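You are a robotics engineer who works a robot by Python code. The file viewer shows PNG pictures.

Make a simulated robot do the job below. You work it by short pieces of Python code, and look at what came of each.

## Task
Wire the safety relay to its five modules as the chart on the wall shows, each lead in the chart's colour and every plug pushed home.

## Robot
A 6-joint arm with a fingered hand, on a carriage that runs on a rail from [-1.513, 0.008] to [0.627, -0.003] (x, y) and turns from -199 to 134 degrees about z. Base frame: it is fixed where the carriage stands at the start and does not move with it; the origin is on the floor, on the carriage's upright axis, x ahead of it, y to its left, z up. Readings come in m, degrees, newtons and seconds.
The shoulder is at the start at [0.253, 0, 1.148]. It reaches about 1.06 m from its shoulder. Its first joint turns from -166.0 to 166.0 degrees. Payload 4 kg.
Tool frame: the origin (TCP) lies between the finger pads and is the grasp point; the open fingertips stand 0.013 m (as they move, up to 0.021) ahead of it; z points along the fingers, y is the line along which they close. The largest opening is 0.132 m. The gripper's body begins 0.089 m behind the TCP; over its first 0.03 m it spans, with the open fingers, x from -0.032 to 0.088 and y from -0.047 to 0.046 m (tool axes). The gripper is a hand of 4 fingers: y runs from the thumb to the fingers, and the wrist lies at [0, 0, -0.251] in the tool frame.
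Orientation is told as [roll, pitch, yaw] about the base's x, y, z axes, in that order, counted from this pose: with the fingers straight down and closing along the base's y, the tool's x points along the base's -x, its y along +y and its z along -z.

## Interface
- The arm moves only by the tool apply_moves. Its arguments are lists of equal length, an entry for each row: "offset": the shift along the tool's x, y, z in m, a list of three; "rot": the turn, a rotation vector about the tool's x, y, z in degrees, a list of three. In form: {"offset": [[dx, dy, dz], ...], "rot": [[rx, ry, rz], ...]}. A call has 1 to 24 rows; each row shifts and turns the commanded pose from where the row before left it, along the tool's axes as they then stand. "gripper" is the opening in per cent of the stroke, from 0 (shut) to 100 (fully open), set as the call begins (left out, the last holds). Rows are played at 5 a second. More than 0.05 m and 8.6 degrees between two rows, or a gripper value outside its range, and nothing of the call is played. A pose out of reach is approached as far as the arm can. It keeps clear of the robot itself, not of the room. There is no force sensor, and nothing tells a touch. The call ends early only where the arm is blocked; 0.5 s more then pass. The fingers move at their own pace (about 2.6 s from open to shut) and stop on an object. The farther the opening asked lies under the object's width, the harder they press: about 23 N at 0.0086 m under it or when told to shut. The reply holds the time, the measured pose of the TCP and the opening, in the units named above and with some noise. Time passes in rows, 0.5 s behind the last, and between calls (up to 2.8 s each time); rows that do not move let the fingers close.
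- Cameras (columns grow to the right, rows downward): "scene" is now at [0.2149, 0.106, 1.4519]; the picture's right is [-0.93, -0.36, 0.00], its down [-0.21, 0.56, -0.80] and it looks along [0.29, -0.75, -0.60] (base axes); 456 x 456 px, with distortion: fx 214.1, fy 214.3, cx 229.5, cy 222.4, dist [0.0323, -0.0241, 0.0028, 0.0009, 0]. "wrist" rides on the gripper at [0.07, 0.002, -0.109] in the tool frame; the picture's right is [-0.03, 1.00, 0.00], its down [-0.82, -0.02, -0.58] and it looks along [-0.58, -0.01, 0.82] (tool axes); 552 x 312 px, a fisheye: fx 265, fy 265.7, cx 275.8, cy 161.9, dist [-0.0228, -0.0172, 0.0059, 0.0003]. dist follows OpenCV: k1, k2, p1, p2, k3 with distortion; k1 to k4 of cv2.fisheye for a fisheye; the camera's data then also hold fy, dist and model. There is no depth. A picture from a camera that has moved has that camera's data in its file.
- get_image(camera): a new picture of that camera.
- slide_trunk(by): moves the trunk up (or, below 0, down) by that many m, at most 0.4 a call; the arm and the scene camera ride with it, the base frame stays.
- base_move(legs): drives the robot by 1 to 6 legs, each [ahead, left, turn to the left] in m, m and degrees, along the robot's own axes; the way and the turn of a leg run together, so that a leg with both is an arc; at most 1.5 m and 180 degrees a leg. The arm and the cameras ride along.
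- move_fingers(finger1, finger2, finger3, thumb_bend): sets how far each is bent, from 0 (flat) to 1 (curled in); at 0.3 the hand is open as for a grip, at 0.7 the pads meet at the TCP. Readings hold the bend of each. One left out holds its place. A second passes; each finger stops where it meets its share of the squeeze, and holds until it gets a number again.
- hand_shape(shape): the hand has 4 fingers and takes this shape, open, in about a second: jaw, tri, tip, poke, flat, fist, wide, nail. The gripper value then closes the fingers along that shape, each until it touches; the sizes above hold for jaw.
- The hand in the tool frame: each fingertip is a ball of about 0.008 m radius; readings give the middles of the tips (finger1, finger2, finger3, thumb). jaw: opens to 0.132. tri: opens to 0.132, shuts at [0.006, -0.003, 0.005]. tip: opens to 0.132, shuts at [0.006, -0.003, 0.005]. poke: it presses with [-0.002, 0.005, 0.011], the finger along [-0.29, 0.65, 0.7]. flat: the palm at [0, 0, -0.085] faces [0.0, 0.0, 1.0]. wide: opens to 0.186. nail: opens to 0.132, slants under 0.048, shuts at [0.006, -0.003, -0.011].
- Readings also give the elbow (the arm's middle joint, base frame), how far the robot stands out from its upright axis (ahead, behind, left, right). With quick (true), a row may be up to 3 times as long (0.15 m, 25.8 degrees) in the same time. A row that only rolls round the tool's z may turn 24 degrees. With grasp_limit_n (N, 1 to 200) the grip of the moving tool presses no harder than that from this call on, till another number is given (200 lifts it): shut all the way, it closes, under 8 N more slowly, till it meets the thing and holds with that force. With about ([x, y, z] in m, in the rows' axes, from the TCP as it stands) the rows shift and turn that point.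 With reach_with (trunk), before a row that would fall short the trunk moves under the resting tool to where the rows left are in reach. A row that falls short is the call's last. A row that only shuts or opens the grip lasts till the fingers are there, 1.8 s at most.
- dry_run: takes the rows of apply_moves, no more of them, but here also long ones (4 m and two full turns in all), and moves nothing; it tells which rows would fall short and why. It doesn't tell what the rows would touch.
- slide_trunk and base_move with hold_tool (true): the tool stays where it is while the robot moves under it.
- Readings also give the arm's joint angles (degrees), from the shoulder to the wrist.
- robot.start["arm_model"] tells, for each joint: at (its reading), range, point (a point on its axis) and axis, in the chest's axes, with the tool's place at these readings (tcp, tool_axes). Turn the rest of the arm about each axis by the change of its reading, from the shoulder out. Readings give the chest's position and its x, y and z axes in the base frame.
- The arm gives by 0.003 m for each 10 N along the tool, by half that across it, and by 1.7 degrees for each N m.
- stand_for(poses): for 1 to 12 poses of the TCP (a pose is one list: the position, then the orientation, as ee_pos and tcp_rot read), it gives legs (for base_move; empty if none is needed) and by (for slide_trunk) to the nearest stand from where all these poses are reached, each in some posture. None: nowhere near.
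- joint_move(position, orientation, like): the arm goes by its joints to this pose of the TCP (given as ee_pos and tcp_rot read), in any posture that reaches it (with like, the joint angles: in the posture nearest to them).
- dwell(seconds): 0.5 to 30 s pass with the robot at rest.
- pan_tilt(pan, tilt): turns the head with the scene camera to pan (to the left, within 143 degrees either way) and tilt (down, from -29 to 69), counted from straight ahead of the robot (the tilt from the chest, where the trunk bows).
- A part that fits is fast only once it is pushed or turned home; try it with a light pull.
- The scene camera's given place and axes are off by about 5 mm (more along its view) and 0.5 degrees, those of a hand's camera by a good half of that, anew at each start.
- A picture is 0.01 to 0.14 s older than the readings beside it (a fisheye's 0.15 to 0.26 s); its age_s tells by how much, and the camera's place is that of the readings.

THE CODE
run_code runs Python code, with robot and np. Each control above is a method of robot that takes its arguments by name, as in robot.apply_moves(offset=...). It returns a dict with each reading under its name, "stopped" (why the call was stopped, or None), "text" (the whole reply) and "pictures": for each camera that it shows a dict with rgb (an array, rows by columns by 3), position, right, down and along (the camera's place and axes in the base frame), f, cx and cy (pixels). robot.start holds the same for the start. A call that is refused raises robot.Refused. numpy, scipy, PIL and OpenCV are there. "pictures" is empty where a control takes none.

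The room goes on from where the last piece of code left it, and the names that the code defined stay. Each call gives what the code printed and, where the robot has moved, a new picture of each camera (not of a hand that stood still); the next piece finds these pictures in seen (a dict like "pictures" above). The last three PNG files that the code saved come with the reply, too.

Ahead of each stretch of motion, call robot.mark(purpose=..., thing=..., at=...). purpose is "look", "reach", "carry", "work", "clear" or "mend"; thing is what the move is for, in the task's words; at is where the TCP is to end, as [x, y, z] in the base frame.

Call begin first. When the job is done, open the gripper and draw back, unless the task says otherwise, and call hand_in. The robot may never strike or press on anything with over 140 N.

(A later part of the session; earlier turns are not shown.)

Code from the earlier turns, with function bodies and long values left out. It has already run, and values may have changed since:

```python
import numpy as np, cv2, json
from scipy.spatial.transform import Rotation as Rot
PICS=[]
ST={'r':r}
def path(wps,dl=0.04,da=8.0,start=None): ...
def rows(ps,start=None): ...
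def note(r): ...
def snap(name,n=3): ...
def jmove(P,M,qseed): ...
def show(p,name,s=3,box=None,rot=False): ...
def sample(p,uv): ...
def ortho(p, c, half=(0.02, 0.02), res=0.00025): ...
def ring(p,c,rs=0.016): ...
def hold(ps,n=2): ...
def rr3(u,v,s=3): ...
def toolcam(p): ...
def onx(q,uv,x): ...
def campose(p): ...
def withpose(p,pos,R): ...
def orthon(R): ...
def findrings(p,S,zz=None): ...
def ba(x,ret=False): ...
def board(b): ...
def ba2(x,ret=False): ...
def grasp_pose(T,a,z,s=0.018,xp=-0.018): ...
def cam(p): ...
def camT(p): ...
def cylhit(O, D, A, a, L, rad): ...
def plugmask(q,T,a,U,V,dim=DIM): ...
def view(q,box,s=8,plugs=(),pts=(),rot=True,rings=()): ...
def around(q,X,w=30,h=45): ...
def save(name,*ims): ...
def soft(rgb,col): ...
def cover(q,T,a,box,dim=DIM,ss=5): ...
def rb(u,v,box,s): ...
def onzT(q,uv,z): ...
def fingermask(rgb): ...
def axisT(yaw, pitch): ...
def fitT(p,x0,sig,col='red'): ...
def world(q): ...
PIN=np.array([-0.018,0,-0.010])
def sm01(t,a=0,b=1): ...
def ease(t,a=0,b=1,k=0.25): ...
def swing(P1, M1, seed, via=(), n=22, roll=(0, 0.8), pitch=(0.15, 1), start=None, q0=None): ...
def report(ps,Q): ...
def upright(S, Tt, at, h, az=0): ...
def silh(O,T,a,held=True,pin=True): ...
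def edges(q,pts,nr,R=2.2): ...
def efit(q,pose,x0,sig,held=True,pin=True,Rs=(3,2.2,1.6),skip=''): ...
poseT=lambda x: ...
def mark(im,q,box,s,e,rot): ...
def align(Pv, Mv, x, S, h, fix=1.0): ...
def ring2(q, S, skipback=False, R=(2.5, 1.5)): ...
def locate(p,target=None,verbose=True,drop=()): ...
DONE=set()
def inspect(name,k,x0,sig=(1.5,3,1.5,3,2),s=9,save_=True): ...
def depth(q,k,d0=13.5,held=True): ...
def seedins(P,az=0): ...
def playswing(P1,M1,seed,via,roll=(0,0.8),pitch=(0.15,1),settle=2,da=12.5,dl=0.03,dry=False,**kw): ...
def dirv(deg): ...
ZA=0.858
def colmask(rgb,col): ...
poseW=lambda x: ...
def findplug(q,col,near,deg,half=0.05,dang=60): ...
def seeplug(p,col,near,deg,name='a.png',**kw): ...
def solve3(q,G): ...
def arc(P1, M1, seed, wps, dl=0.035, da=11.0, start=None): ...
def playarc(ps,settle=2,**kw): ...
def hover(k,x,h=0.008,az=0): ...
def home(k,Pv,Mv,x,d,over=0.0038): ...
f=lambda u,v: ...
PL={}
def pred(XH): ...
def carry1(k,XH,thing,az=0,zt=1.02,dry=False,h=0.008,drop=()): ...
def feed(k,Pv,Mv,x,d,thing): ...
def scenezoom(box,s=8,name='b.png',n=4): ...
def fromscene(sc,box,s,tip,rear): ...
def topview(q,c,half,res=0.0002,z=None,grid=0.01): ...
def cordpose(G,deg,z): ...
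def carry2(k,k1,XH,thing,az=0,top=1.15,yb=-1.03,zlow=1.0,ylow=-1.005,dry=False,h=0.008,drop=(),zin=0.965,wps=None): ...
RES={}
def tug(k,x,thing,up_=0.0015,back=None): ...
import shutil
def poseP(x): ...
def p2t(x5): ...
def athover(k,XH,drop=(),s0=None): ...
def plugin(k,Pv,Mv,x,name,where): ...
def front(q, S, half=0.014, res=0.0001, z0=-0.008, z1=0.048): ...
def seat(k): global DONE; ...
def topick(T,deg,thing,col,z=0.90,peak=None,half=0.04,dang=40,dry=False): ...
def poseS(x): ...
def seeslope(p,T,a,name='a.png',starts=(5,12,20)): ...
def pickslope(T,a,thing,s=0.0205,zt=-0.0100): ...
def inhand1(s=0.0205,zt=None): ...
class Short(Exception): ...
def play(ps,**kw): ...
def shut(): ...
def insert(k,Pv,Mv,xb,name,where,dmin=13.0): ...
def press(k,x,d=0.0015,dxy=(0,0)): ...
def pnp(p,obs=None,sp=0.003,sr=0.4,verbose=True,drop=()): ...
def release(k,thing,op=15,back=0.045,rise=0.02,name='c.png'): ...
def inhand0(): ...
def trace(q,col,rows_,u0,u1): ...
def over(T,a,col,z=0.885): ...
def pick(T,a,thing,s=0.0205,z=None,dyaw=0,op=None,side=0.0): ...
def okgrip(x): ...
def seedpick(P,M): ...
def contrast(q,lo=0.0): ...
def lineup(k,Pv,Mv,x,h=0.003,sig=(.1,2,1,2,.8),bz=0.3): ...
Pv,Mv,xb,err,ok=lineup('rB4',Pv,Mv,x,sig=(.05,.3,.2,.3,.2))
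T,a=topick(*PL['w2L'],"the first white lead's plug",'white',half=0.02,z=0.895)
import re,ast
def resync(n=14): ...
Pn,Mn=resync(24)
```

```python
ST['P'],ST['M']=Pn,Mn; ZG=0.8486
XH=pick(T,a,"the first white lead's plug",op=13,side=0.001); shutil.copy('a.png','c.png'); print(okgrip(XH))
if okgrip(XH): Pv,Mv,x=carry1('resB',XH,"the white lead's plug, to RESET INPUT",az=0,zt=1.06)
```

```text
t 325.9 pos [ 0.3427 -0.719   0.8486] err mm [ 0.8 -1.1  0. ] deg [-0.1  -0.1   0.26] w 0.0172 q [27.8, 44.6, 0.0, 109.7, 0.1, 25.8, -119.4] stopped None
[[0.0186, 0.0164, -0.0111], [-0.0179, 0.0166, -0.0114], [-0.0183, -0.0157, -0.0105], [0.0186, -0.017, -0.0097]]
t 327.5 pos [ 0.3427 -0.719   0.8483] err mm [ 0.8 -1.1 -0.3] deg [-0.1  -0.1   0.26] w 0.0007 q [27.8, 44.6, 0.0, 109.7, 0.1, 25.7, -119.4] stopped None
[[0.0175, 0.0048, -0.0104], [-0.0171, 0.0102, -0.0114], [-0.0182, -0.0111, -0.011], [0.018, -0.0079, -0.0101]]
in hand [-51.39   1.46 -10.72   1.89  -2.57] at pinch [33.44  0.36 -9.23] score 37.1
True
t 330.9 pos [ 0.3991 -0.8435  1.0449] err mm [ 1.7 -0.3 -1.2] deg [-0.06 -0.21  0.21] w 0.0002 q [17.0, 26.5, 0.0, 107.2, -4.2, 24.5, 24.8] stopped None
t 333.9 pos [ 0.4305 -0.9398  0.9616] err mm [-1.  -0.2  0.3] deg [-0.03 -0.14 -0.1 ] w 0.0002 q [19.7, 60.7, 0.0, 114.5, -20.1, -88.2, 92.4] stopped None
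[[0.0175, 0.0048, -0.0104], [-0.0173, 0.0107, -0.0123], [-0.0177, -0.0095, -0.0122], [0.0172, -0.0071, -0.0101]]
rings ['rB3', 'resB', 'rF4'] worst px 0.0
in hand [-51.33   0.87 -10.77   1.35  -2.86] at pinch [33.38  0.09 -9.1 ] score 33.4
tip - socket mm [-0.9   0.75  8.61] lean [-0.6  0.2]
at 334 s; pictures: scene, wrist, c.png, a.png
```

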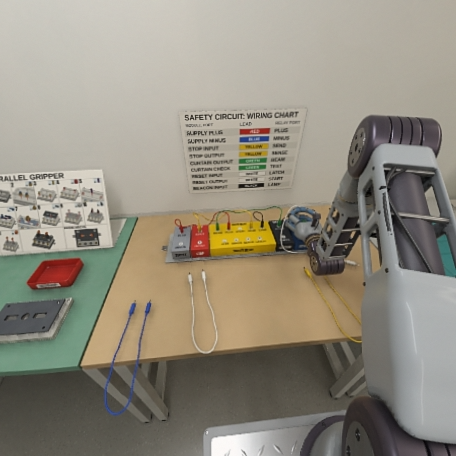

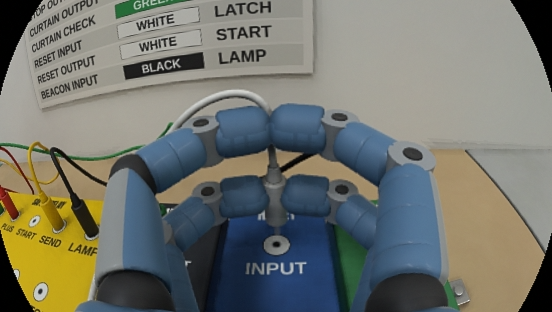

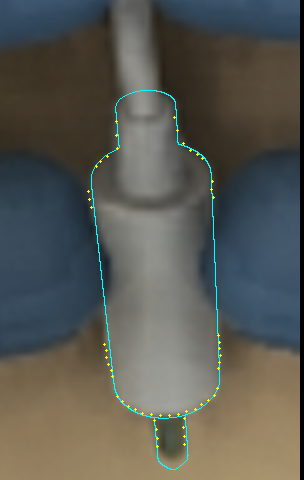

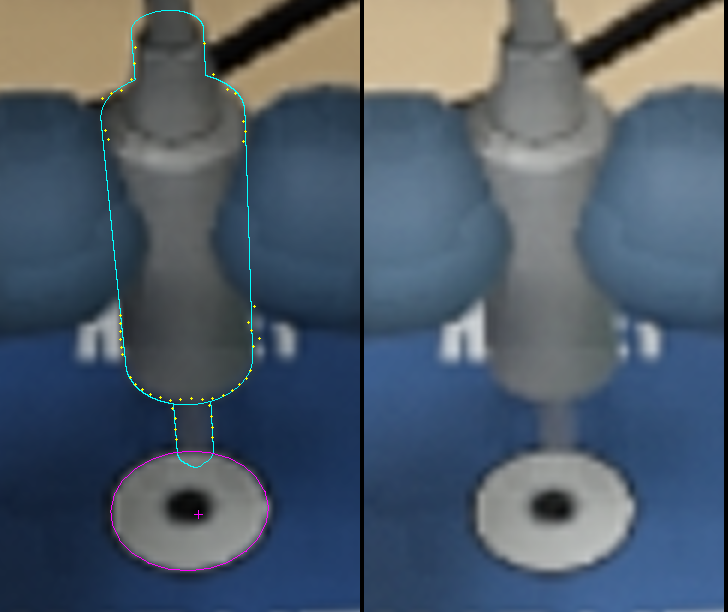

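```python
x[2]=-10.0; x[4]=-1.0
Pv,Mv,xb,err,ok=lineup('resB',Pv,Mv,x,sig=(.05,1,.4,1,.3))
if ok and np.linalg.norm(err[:2])<0.002: ok=insert('resB',Pv,Mv,xb,'white',"RESET INPUT")
```

```text
tip - socket mm [-0.9  -0.31  8.66] lean deg [-0.6 -1.6]
t 335.0 pos [ 0.4332 -0.9404  0.9552] err mm [ 1.3  0.3 -0.2] deg [-0.1  -0.23 -0.08] w 0.0002 q [19.5, 60.6, 0.0, 114.4, -20.0, -86.3, 93.1] stopped None
rings ['rB3', 'resB', 'rF4'] worst px 0.1
in hand [-51.33   1.08  -9.89   1.36  -0.99]
tip - socket mm [ 0.62 -0.11  2.71]
tip - socket mm [ 0.62 -0.11  2.71] lean deg [-0.1 -0. ]
t 336.7 pos [ 0.4306 -0.9406  0.9454] err mm [-0.6  0.  -0.3] deg [ 0.02 -0.19 -0.18] w 0.0002 q [19.7, 61.7, 0.0, 113.8, -20.1, -86.7, 93.0] stopped None
[[0.0175, 0.0048, -0.0104], [-0.0173, 0.0107, -0.0123], [-0.0177, -0.0095, -0.0122], [0.0172, -0.0071, -0.0101]]
rings ['rB3', 'resB', 'rF4'] worst px 0.1
in hand [-51.15   1.39 -10.51   1.92  -1.21]
tip - socket mm [-0.78  0.71 -5.86] lean [-0.6  0.3] | unslipped [-0.47  0.09 -6.02]
depth 6.59 hand z 0.9469
t 338.6 pos [ 0.432  -0.9393  0.9388] err mm [0.4 1.4 5.9] deg [-0.13 -0.08 -0.08] w 0.0002 q [19.6, 62.9, 0.0, 113.1, -20.0, -87.3, 92.7] stopped None
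[[0.0175, 0.0048, -0.0104], [-0.0173, 0.0107, -0.0123], [-0.0177, -0.0095, -0.0122], [0.0172, -0.0071, -0.0101]]
rings ['rB3', 'resB', 'rF4'] worst px 0.1
in hand [-50.36   0.4  -11.22   0.17  -2.18]
tip - socket mm [  0.52   1.42 -12.83] lean [1.1 1.1] | unslipped [ -0.15   0.08 -13.79]
depth 14.09 hand z 0.9392
t 339.2 pos [ 0.4321 -0.9395  0.9392] err mm [0.5 1.2 0.6] deg [ 0.16 -0.16 -0.07] w 0.0002 q [19.6, 62.6, 0.0, 113.3, -20.0, -86.9, 92.7] stopped None
t 340.5 pos [ 0.4334 -0.9401  0.9394] err mm [ 1.8  0.6 -1. ] deg [ 0.17 -0.16 -0.07] w 0.0002 q [19.6, 62.5, 0.0, 113.5, -20.0, -87.1, 92.8] stopped None
[[0.0182, 0.0065, -0.0088], [-0.0181, 0.0116, -0.0108], [-0.0179, -0.0106, -0.0113], [0.0172, -0.0071, -0.0101]]
rings ['rB3', 'resB', 'rF4'] worst px 0.1
after pull: depth 14.04 hand z 0.9402
RESULT resB 14.09 14.04
at 341 s; pictures: scene, wrist, c.png, a.png, b.png
```

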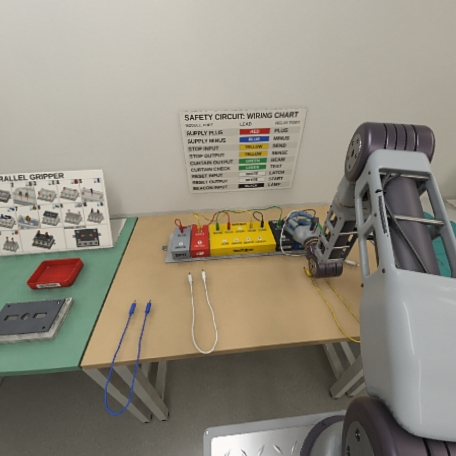

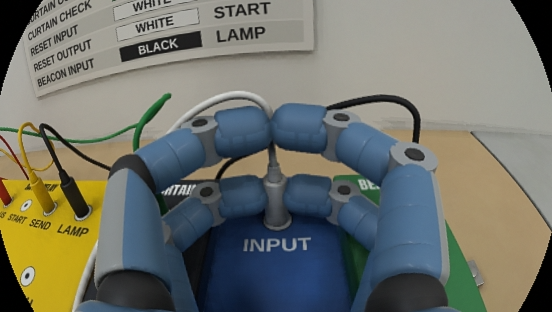

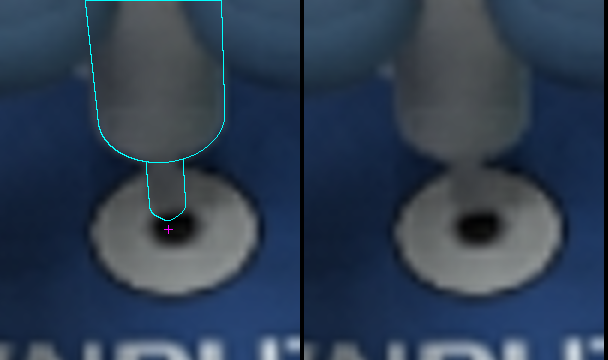

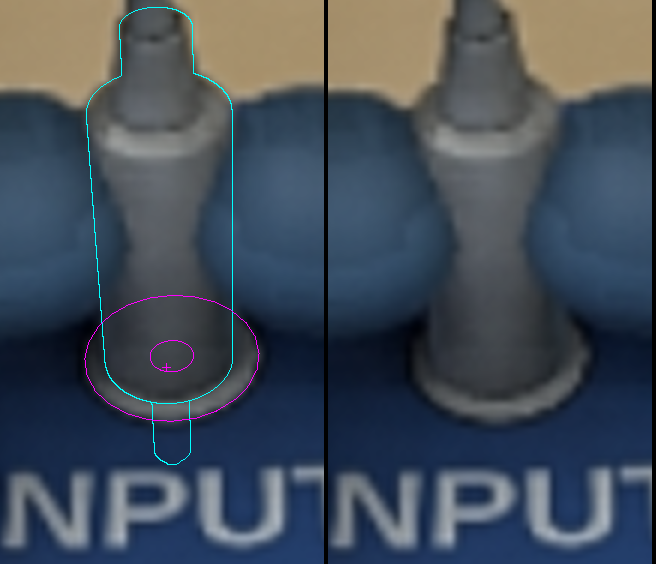

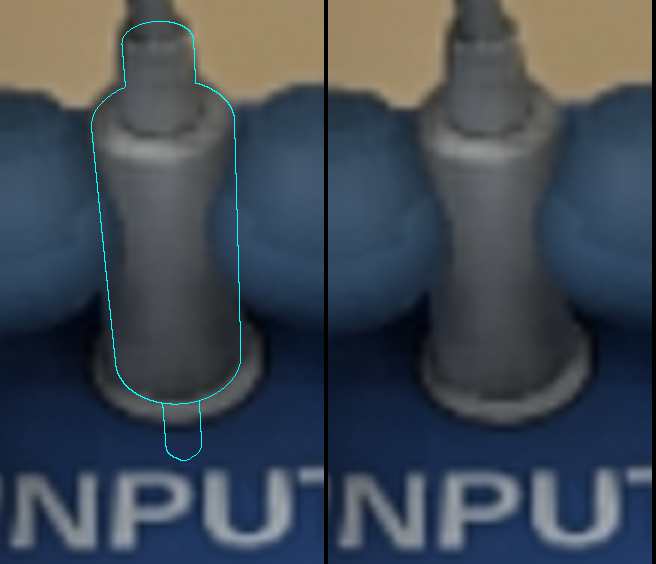

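```python
release('resB',"the white plug in RESET INPUT")
T,a=topick(np.array([0.305,-0.755,ZA]),170,"the first white lead's second plug",'white',half=0.06,z=0.92,dang=70)
```

```text
t 343.3 pos [ 0.4322 -0.895   0.9596] err mm [ 0.6  0.7 -0.8] deg [-0.03 -0.16 -0.08] w 0.02 q [21.7, 59.0, 0.0, 121.8, -22.1, -91.7, 91.1] stopped None
resB by foot [14.13  0.01 -0.77] by shoulder [13.39 -0.23 -1.27] elev 41.2
t 347.4 pos [ 0.3572 -0.766   0.9184] err mm [ 0.5 -1.9 -1.6] deg [ 0.2  -0.03  0.  ] w 0.0199 q [24.1, 40.0, 0.0, 103.1, -0.1, 37.1, -14.5] stopped None
white plug [ 254.3 -737.5  151.1] score 286 in tool [-106.3  -10.    60.4]
at 347 s; pictures: scene, wrist, c.png, a.png
```

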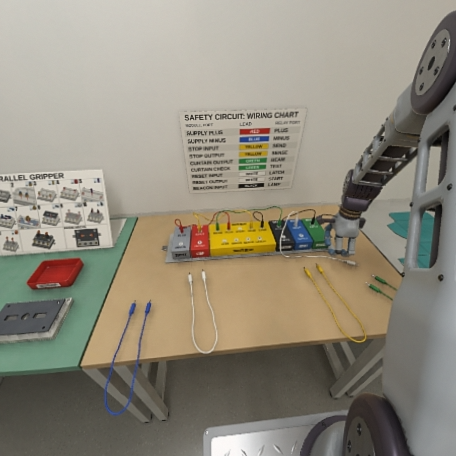

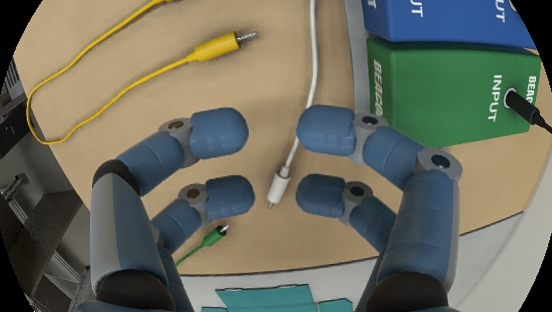

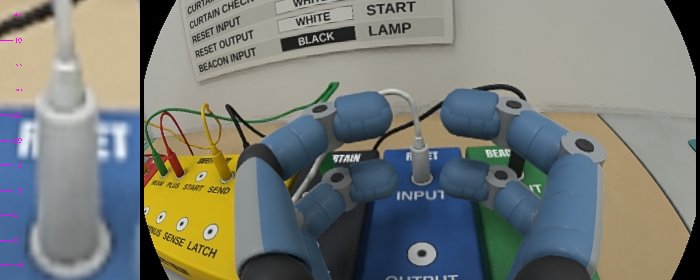

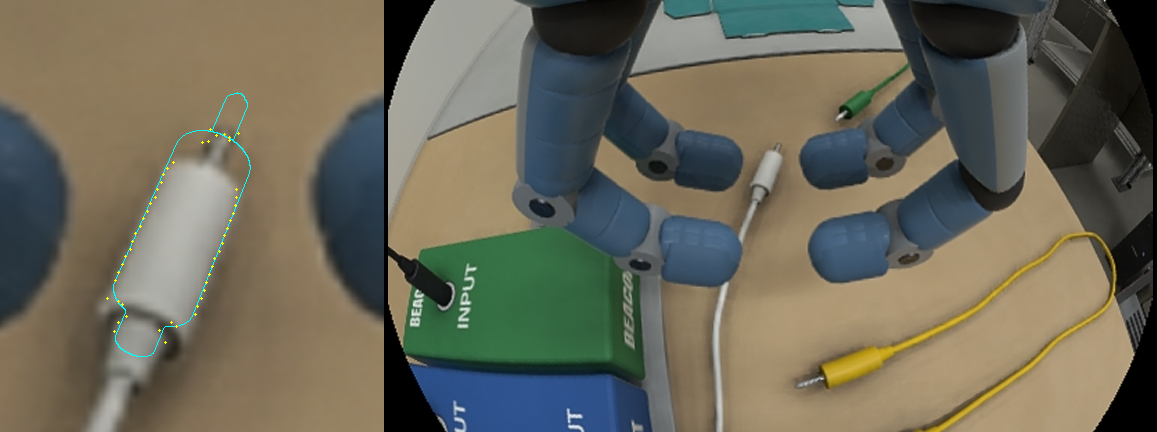

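```python
def over(T,a,col,z=0.885):
    P1,M1=grasp_pose(T,a,z,0.0205); deg=np.degrees(np.arctan2(a[1],a[0]))
    r=play(hold(path([(P1,M1,0.018)]),3)); p=snap('pre_'+col); return seeplug(p,col,(T-a*0.028)[:2],deg,half=0.015,dang=16)
T,a=over(T-a*0.008,a,'white')
```

```text
t 348.9 pos [ 0.306  -0.7672  0.8838] err mm [-1.3 -0.5 -1.2] deg [-0.1  -0.18  0.16] w 0.0199 q [28.7, 45.6, 0.0, 98.3, 0.3, 36.2, -0.7] stopped None
white plug [ 258.9 -741.2  151.6] score 312 in tool [-53.8  -0.2  25.6]
at 349 s; pictures: scene, wrist, a.png
```

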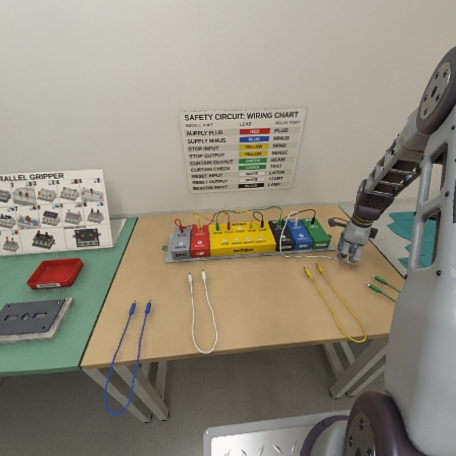

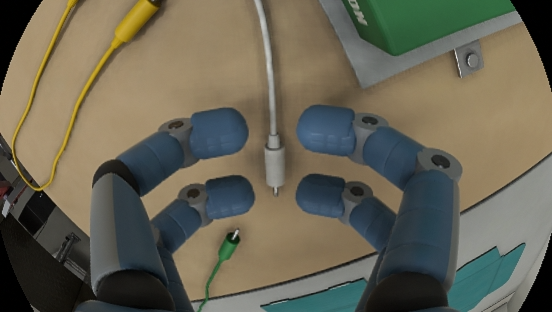

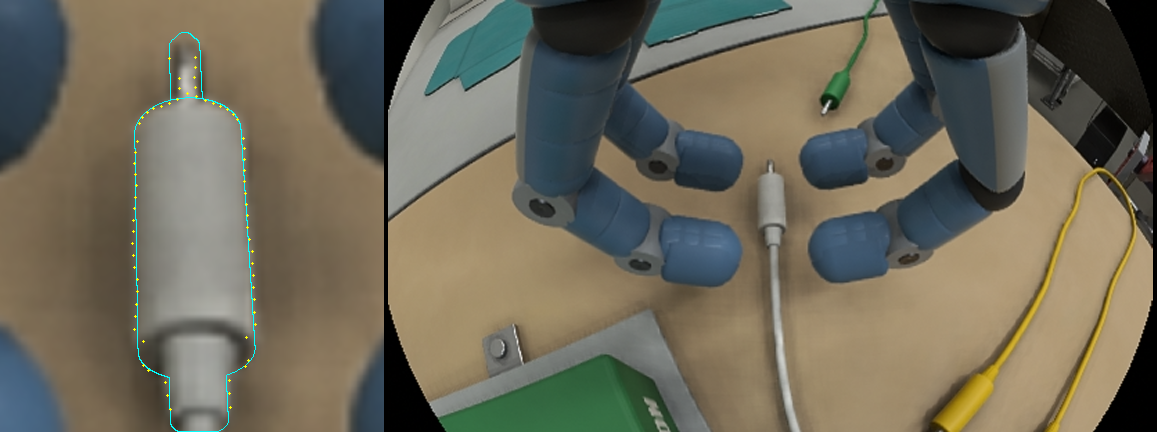

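```python
def flat(XH):
    x=XH.copy()
    if x[4]<0: d=min(-x[4],1.5); x[4]+=d; x[2]+=d*0.45
    return x
XH=pick(T,a,"the first white lead's second plug"); shutil.copy('a.png','c.png'); print(okgrip(XH)); XH=flat(XH)
G0=ST['P']+ST['M']@PIN
if okgrip(XH):
    Pv,Mv,x=carry2('rF4','resB',XH,"the white lead's second plug, to the relay's LATCH",az=0,wps=[(G0+[0,0,0.035],0,0),([0.36,-0.81,1.09],5,0.5),([0.47,-0.94,1.19],25,0.95),([0.53,-1.035,1.12],48,1),([0.565,-0.975,1.06],70,1),([0.592,-0.88,1.0],88,1)])
```

```text
t 350.4 pos [ 0.3066 -0.7666  0.8481] err mm [ 0.6 -1.1 -0.5] deg [-0.01 -0.22  0.32] w 0.0199 q [28.6, 49.3, 0.0, 98.0, 0.3, 32.8, -1.1] stopped None
[[0.0181, 0.0186, -0.0109], [-0.0177, 0.0189, -0.0102], [-0.0178, -0.0184, -0.0109], [0.0173, -0.0185, -0.0092]]
t 352.1 pos [ 0.3065 -0.7663  0.8483] err mm [ 0.5 -0.8 -0.3] deg [-0.1  -0.18  0.12] w 0.0007 q [28.6, 49.2, 0.0, 98.0, 0.3, 32.8, -1.2] stopped None
[[0.0186, 0.0049, -0.0102], [-0.0177, 0.0107, -0.0104], [-0.018, -0.0114, -0.0111], [0.0191, -0.0079, -0.0101]]
in hand [-54.25   2.93 -12.31   4.39  -5.08] at pinch [36.5   0.15 -9.08] score 32.1
True
rows 24 farthest from first plug 0.252
t 355.5 pos [ 0.4905 -1.0065  1.1739] err mm [-1.8 -1.8 -0.5] deg [ 0.28 -0.21 -0.11] w 0.0 q [7.3, 32.0, 0.0, 78.9, 0.7, 37.4, 90.7] stopped None
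t 358.3 pos [ 0.595  -0.8754  0.9644] err mm [1.4 0.2 0. ] deg [ 0.17 -0.    0.1 ] w 0.0 q [-0.9, 59.6, 0.0, 129.1, 0.5, -102.1, 93.1] stopped None
[[0.0186, 0.0049, -0.0102], [-0.0178, 0.0104, -0.0124], [-0.0181, -0.0097, -0.0126], [0.0187, -0.0067, -0.0099]]
rings ['stopF', 'rF3', 'rF4', 'resF'] worst px 0.1
in hand [-54.14   1.73 -12.11   2.74  -3.8 ] at pinch [36.26  0.   -9.7 ] score 25.5
tip - socket mm [0.04 1.29 9.88] lean [0.2 0.3]
at 358 s; pictures: scene, wrist, c.png, a.png
```

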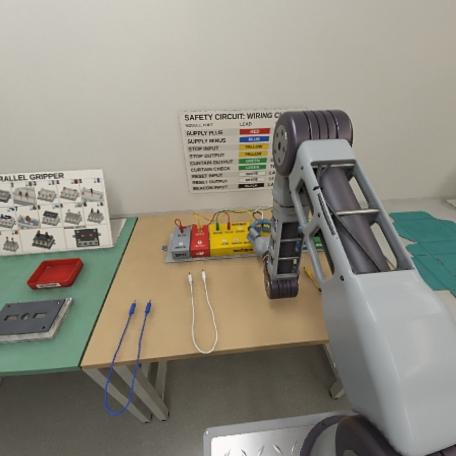

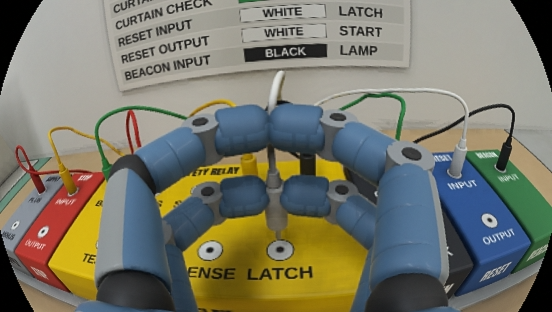

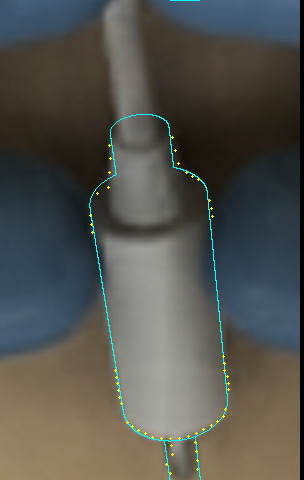

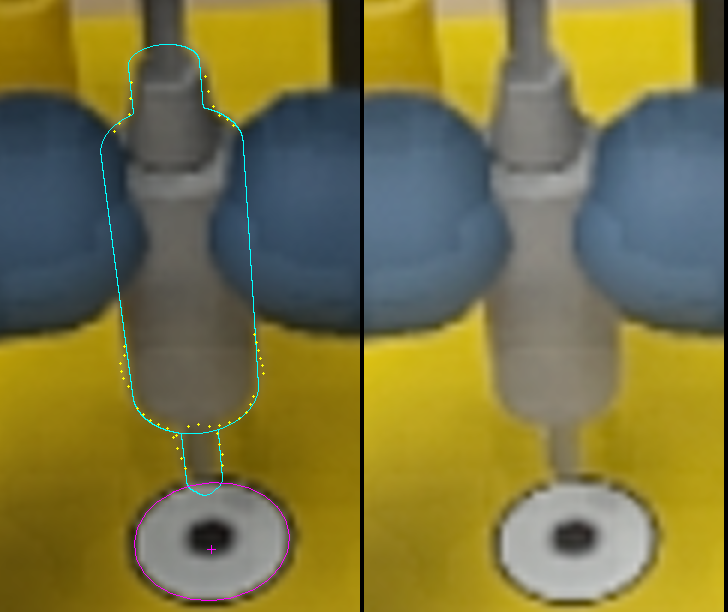

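```python
_silh=silh
def silh(O,T,a,held=True,pin=True):
    pts,nr,tag=_silh(O,T,a,held,pin)
    if held:  # drop the rear corners, which the fingers hide
        sdist=(T-pts)@a; keep=[i for i,t in enumerate(tag) if t!='e' and not(t=='b' and sdist[i]>0.03)]
        return pts[keep],nr[keep],[tag[i] for i in keep]
    return pts,nr,tag
def frontfit(p,s0,z0,y0=0,yaw0=0,pitch=-0.5,ss=1.0,sz=0.8):
    x5,e=efit(camT(p),poseP,[s0,y0,z0,yaw0,pitch],[ss,2,sz,4,.2],Rs=(4,3,2.2,1.6)); x=p2t(x5); print('in hand',x.round(2),'at pinch',x5[:3].round(2)); return x,e
p=PICS[-1]; x,e=frontfit(p,35.3,-9.8,0,2); qT=camT(p); box=(250,160,300,250)
save('a.png',mark(view(qT,box,6,[poseT(x)],rot=False),qT,box,6,e,False))
Pv,Mv,xb,err,ok=lineup('rF4',Pv,Mv,x,sig=(.05,1,.4,1,.2))
```

```text
in hand [-54.06   1.68 -11.07   2.86  -0.52] at pinch [ 36.11  -0.12 -10.74]
tip - socket mm [ 0.09 -0.03 10.04] lean deg [ 0.1 -3. ]
t 359.6 pos [ 0.5939 -0.8798  0.9579] err mm [ 0.3 -1.4  1. ] deg [ 0.01 -0.05  0.08] w 0.0 q [-1.0, 58.8, 0.0, 129.0, 0.6, -98.4, 93.2] stopped None
rings ['rB3', 'stopF', 'rF3', 'rF4', 'resF'] worst px 0.1
in hand [-54.06   1.68 -10.79   2.88  -0.52]
tip - socket mm [ 0.74 -1.51  3.14]
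at 360 s; pictures: scene, wrist, a.png, c.png
```

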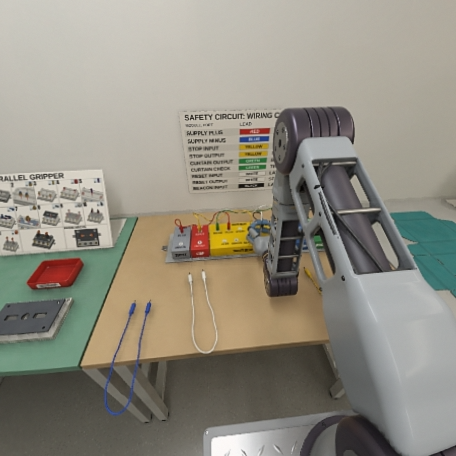

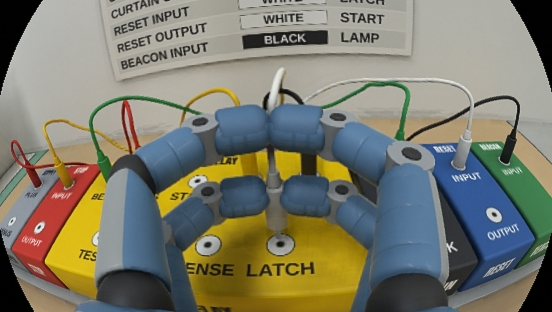

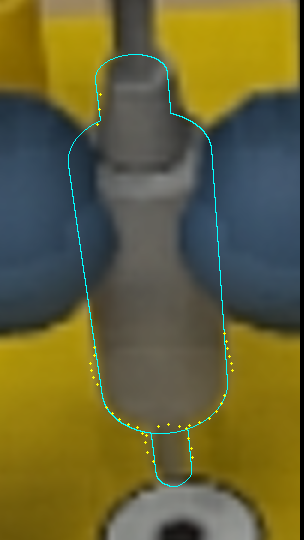

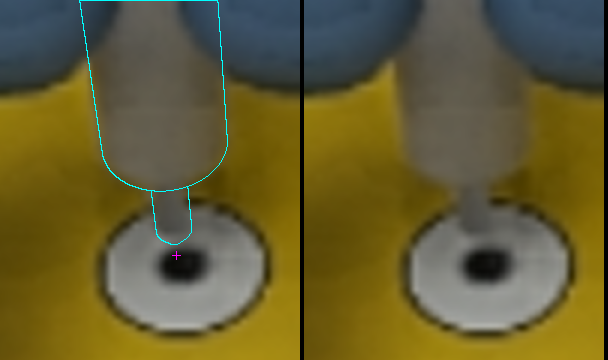

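```python
import inspect, time
print(xb, DONE)
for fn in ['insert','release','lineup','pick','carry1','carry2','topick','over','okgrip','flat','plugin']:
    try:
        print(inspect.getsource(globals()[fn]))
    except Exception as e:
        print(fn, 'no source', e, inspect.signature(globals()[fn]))
```

```text
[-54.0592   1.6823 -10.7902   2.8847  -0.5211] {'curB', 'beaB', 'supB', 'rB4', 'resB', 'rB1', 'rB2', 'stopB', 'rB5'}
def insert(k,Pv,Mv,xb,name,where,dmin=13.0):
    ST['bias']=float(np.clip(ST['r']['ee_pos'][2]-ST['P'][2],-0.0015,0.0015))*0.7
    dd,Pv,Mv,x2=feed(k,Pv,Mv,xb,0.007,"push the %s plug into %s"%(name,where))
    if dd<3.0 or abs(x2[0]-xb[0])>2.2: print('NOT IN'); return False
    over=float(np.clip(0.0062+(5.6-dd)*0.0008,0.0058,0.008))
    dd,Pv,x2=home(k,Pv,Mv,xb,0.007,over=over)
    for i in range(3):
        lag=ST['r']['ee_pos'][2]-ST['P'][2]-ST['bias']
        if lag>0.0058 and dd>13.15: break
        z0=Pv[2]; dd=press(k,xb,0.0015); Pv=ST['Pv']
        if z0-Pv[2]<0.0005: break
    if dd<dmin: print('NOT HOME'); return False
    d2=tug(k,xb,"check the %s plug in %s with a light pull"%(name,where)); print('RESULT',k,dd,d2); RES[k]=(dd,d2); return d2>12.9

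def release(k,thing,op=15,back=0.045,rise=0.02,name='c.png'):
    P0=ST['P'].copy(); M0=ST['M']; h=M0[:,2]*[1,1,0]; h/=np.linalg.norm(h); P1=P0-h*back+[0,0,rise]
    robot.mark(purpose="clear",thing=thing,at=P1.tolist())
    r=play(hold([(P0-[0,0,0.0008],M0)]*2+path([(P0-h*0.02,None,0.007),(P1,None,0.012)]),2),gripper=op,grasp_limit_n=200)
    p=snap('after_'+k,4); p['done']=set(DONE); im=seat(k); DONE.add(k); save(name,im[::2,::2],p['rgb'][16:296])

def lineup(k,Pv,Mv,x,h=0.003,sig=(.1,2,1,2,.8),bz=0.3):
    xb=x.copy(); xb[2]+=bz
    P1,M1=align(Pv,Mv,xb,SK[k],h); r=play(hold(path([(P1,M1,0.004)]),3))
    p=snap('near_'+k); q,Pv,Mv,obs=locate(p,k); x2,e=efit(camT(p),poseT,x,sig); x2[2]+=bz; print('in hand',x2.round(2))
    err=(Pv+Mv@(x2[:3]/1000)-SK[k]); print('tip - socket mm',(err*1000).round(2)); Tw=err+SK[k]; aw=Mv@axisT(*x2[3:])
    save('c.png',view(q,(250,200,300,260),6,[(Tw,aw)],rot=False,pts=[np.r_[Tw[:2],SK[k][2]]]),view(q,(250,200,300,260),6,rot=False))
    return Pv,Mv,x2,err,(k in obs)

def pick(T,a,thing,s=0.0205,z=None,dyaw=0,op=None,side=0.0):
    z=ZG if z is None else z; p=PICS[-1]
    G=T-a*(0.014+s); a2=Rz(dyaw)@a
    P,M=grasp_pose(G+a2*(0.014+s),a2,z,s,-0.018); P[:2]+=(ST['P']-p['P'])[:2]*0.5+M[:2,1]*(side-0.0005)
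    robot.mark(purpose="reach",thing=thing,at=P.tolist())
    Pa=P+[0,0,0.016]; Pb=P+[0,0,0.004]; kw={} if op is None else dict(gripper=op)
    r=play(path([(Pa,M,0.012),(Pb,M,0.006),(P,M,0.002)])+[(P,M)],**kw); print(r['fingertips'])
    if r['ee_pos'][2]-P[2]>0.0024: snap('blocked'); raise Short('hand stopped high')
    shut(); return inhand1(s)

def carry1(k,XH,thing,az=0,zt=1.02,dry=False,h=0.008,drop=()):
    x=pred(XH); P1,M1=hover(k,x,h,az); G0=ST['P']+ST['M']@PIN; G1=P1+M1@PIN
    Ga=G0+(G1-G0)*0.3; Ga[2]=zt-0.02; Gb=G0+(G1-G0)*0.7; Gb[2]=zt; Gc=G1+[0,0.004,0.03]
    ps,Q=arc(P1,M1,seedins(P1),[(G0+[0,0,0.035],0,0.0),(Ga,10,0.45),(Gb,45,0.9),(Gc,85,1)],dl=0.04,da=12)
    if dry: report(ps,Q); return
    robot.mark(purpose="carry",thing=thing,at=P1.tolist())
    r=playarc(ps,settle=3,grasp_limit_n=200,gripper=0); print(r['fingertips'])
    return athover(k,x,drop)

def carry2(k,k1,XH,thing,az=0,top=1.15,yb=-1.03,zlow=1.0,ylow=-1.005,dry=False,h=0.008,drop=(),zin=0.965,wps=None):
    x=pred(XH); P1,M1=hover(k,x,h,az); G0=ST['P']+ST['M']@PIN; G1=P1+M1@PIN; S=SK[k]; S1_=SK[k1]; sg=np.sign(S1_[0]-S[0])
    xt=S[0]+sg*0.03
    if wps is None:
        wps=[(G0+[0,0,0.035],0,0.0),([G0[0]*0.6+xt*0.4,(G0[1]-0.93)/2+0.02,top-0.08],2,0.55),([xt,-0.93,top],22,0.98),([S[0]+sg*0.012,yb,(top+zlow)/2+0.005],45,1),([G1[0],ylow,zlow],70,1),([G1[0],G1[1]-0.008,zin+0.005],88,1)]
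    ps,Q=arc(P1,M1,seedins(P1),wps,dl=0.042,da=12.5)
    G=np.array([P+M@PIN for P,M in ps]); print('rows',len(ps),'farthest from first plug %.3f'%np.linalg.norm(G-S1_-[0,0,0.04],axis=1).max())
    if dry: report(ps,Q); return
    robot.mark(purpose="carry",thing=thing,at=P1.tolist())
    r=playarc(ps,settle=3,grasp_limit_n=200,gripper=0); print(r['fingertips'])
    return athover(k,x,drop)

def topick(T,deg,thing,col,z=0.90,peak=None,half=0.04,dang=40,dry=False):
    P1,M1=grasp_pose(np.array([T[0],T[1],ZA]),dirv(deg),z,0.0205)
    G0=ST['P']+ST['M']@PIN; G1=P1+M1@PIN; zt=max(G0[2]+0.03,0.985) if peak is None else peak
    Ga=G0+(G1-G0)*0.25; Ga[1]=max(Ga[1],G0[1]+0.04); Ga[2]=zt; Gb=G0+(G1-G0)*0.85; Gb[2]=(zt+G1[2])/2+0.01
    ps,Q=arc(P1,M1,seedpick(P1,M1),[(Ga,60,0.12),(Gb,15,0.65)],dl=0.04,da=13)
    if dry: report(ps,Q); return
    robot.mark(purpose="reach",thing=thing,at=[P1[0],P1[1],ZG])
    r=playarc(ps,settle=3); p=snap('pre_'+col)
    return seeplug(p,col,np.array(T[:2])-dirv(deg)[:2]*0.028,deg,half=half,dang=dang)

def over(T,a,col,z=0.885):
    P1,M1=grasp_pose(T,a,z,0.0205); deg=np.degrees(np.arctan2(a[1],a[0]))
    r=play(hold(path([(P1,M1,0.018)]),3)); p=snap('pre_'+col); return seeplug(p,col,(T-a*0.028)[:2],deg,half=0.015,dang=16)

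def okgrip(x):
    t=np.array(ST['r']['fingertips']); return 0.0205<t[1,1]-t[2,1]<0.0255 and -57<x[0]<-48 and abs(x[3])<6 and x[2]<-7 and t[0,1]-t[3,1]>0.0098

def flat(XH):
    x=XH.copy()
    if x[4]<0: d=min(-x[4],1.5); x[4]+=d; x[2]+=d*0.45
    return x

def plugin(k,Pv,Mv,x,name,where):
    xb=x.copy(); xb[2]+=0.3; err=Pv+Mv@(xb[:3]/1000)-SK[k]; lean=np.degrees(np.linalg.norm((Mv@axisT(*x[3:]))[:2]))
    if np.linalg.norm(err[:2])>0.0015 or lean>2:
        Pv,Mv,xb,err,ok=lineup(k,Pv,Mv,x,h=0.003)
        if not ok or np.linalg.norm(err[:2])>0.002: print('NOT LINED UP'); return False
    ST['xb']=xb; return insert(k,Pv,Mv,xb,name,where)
at 360 s; pictures: none, as the robot has not moved
```

```python
xb[2]+=0.3
ok=insert('rF4',Pv,Mv,xb,'white',"the relay's LATCH"); print(ok)
p=snap('ins_rF4'); save('c.png',p['rgb'])
```

```text
tip - socket mm [ 0.74 -1.81  3.14] lean deg [ 0.1 -0.1]
t 361.3 pos [ 0.5929 -0.8781  0.9494] err mm [ 0.1 -1.5  2.7] deg [-0.04 -0.04  0.08] w 0.0 q [-0.9, 60.2, 0.0, 128.5, 0.4, -99.4, 93.1] stopped None
[[0.0186, 0.0049, -0.0102], [-0.0178, 0.0104, -0.0124], [-0.0181, -0.0097, -0.0126], [0.0187, -0.0067, -0.0099]]
Traceback (most recent call last):
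  File "code115", line 2, in <module>
    ok=insert('rF4',Pv,Mv,xb,'white',"the relay's LATCH"); print(ok)
  File "code87", line 4, in insert
    dd,Pv,Mv,x2=feed(k,Pv,Mv,xb,0.007,"push the %s plug into %s"%(name,where))
                ~~~~^^^^^^^^^^^^^^^^^^^^^^^^^^^^^^^^^^^^^^^^^^^^^^^^^^^^^^^^^^
  File "code52", line 6, in feed
    q,Pv,Mv,x2=inspect('in_'+k,k,x,s=6); dd=depth(q,k,min(d*1000,14)-1); print('depth',dd,'hand z',Pv[2].round(4)); return dd,Pv,Mv,x2
               ~~~~~~~^^^^^^^^^^^^^^^^^
TypeError: 'module' object is not callable
at 361 s; pictures: scene, wrist
```

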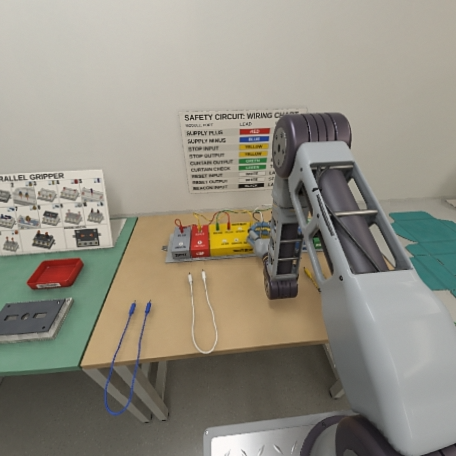

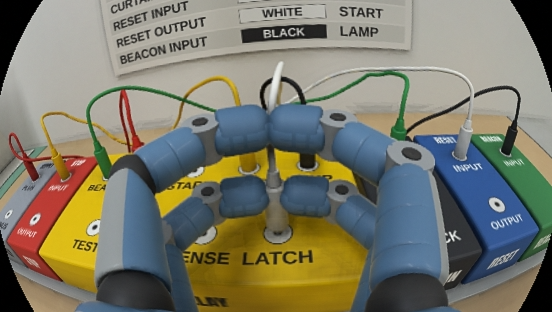

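```python
import inspect as _insp, linecache, re
del inspect
hits=[]
for k_,v in list(linecache.cache.items()):
    if k_.startswith('code'):
        src=''.join(v[2])
        if 'def inspect(' in src: hits.append(k_)
print(hits)
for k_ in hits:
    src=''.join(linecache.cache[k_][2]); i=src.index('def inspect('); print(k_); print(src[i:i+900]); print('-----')
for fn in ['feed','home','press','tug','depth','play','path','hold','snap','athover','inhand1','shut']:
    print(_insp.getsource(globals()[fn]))
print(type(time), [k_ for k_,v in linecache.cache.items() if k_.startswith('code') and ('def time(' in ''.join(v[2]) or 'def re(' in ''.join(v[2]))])
```

```text
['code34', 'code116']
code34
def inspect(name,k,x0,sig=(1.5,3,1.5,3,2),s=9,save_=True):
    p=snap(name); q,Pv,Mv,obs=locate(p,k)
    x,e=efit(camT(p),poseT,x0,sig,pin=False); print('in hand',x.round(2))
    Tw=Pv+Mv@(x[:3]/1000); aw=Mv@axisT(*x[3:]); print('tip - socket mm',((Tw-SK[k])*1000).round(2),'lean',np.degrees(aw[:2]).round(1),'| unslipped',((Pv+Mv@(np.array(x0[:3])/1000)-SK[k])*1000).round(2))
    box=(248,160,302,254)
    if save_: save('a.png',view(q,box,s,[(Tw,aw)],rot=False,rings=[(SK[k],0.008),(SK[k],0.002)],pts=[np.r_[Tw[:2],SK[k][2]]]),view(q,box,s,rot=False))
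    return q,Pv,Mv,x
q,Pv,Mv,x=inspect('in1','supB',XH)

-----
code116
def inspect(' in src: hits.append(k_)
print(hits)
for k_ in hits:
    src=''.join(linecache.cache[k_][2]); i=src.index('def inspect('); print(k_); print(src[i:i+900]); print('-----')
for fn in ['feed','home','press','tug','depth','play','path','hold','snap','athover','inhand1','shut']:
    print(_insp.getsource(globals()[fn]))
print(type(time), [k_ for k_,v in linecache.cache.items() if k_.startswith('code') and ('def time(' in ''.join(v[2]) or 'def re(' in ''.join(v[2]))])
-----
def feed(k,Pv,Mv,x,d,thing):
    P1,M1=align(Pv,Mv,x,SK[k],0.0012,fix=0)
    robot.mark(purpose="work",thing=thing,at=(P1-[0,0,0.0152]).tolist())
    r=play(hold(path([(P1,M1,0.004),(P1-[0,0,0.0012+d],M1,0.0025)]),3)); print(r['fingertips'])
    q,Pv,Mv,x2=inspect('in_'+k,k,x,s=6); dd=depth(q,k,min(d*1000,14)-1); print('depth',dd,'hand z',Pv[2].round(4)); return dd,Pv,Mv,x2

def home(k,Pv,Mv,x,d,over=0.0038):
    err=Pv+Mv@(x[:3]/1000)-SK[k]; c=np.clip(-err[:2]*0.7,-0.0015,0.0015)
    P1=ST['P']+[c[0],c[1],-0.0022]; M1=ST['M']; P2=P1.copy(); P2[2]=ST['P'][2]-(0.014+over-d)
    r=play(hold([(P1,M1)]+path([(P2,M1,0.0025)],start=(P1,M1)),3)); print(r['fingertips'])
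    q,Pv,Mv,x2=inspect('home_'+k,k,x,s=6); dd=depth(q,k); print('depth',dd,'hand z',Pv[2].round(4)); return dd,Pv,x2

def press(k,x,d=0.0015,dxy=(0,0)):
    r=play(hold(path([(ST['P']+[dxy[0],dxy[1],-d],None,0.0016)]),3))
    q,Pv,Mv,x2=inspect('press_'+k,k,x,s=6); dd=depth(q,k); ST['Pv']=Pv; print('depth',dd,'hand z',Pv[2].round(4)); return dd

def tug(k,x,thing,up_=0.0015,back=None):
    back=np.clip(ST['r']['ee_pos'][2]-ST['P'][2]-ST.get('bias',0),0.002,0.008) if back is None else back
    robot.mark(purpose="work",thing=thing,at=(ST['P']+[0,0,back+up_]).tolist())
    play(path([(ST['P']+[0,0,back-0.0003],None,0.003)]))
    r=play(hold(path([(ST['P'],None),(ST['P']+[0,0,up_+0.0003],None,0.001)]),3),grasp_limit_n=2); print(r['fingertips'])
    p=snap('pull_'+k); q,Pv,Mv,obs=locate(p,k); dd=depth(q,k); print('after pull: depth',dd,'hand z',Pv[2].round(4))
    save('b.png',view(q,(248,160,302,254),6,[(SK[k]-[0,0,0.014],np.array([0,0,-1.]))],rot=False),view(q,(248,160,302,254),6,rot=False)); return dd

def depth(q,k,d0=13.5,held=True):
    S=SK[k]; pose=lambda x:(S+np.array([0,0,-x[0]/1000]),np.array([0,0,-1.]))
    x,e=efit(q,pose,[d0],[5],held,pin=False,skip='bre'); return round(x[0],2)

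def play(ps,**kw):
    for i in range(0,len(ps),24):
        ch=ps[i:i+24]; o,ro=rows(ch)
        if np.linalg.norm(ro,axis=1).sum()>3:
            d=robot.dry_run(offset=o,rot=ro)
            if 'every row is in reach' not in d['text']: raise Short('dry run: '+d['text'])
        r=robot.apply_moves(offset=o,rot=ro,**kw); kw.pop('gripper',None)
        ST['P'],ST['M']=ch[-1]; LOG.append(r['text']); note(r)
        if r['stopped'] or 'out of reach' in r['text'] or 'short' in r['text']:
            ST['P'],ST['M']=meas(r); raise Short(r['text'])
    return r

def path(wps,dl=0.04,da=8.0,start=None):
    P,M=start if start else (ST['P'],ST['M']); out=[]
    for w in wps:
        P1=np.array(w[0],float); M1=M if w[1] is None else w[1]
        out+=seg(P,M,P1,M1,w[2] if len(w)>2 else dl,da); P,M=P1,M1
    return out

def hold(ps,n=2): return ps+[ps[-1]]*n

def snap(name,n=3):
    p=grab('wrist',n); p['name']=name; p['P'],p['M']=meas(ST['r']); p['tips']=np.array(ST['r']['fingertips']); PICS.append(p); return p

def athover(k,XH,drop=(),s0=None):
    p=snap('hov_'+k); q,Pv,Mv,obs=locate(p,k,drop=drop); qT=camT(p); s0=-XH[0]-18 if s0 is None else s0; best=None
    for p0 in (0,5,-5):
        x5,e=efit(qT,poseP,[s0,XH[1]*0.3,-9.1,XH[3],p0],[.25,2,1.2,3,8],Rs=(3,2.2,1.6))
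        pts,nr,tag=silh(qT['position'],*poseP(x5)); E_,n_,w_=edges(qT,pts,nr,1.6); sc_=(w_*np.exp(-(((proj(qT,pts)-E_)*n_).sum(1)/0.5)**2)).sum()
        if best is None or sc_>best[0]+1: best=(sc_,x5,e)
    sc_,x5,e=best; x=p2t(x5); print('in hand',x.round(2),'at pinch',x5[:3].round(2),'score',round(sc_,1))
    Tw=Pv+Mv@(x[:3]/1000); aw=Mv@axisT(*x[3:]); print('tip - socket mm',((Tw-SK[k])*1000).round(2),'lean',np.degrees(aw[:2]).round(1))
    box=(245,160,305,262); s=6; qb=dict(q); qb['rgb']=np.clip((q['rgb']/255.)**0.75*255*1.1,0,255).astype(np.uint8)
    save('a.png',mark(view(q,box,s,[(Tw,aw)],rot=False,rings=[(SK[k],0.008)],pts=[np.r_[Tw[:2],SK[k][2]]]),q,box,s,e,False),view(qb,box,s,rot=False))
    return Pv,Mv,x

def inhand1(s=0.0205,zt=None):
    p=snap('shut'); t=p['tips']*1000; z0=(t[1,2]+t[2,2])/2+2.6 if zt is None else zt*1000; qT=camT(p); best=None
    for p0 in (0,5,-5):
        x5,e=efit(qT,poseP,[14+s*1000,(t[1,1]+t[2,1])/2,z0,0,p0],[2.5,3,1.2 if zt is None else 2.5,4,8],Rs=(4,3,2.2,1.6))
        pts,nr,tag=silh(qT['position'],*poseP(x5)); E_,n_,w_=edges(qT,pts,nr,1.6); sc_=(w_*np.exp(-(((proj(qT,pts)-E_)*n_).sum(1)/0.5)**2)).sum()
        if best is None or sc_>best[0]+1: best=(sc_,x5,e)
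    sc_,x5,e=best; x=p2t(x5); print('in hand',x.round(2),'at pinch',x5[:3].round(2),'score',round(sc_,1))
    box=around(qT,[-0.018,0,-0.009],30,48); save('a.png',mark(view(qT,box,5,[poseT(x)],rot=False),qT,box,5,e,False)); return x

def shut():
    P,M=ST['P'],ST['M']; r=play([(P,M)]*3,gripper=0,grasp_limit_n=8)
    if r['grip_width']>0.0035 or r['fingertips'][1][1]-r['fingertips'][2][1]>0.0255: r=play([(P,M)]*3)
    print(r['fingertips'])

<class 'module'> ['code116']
at 361 s; pictures: none, as the robot has not moved
```

```python
src=''.join(linecache.cache['code34'][2]); i=src.index('def inspect('); j=src.index("q,Pv,Mv,x=inspect('in1'"); exec(src[i:j])
k='rF4'
q,Pv,Mv,x2=inspect('in_'+k,k,xb,s=6); dd=depth(q,k,6); print('depth',dd,'hand z',Pv[2].round(4), 'bias',ST['bias'], 'lag',ST['r']['ee_pos'][2]-ST['P'][2])
```

```text
rings ['stopF', 'rF4', 'resF'] worst px 0.0
in hand [-54.27   2.82 -10.86   4.35  -0.23]
tip - socket mm [-1.31  0.46 -6.15] lean [-1.4 -0.4] | unslipped [-0.19  0.09 -5.88]
depth 7.03 hand z 0.9498 bias 0.0007283816956119459 lag 0.002679817248925409
at 361 s; pictures: a.png
```

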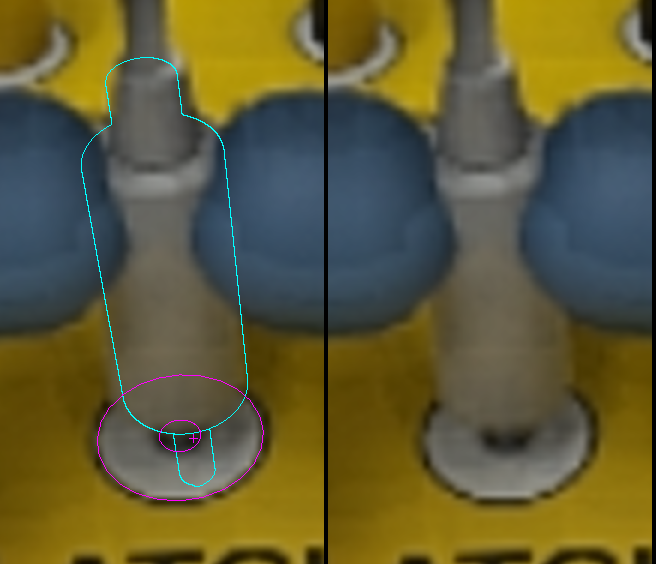

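```python
def insert_rest(k,Pv,Mv,xb,dd,name,where,dmin=13.0):
    over_=float(np.clip(0.0062+(5.6-dd)*0.0008,0.0058,0.008))
    dd,Pv,x2=home(k,Pv,Mv,xb,0.007,over=over_)
    for i in range(3):
        lag=ST['r']['ee_pos'][2]-ST['P'][2]-ST['bias']
        if lag>0.0058 and dd>13.15: break
        z0=Pv[2]; dd=press(k,xb,0.0015); Pv=ST['Pv']
        if z0-Pv[2]<0.0005: break
    if dd<dmin: print('NOT HOME'); return False
    d2=tug(k,xb,"check the %s plug in %s with a light pull"%(name,where)); print('RESULT',k,dd,d2); RES[k]=(dd,d2); return d2>12.9
robot.mark(purpose="work",thing="push the white plug into the relay's LATCH",at=(ST['P']-[0,0,0.007]).tolist())
ok=insert_rest('rF4',Pv,Mv,xb,dd,'white',"the relay's LATCH"); print(ok)
```

```text
t 363.2 pos [ 0.594  -0.8761  0.9414] err mm [1.  0.6 7.5] deg [-0.19 -0.11  0.07] w 0.0 q [-0.9, 61.5, 0.0, 127.9, 0.4, -100.1, 93.1] stopped None
[[0.0186, 0.0049, -0.0102], [-0.0178, 0.0104, -0.0124], [-0.0181, -0.0097, -0.0126], [0.0187, -0.0067, -0.0099]]
rings ['stopF', 'rF1', 'rF4', 'resF'] worst px 0.1
in hand [-53.74   1.92 -10.65   3.46  -0.56]
tip - socket mm [ -0.15   0.76 -13.22] lean [-0.5 -0.3] | unslipped [  0.1    0.59 -13.52]
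depth 14.19 hand z 0.9422
t 364.0 pos [ 0.5942 -0.8777  0.9413] err mm [ 1.2 -1.   0.9] deg [ 0.08 -0.17  0.28] w 0.0 q [-1.0, 61.2, 0.0, 128.2, 0.5, -99.8, 93.1] stopped None
t 365.7 pos [ 0.5942 -0.8759  0.9426] err mm [1.2 0.8 0.4] deg [ 0.13 -0.08 -0.02] w 0.0 q [-1.0, 61.1, 0.0, 128.3, 0.5, -99.8, 93.1] stopped None
[[0.0175, 0.0049, -0.0084], [-0.0183, 0.0121, -0.011], [-0.0182, -0.0107, -0.0113], [0.0186, -0.0075, -0.0098]]
rings ['stopF', 'rF1', 'rF4', 'resF'] worst px 0.1
after pull: depth 14.18 hand z 0.9433
RESULT rF4 14.19 14.18
True
at 366 s; pictures: scene, wrist, a.png, b.png
```

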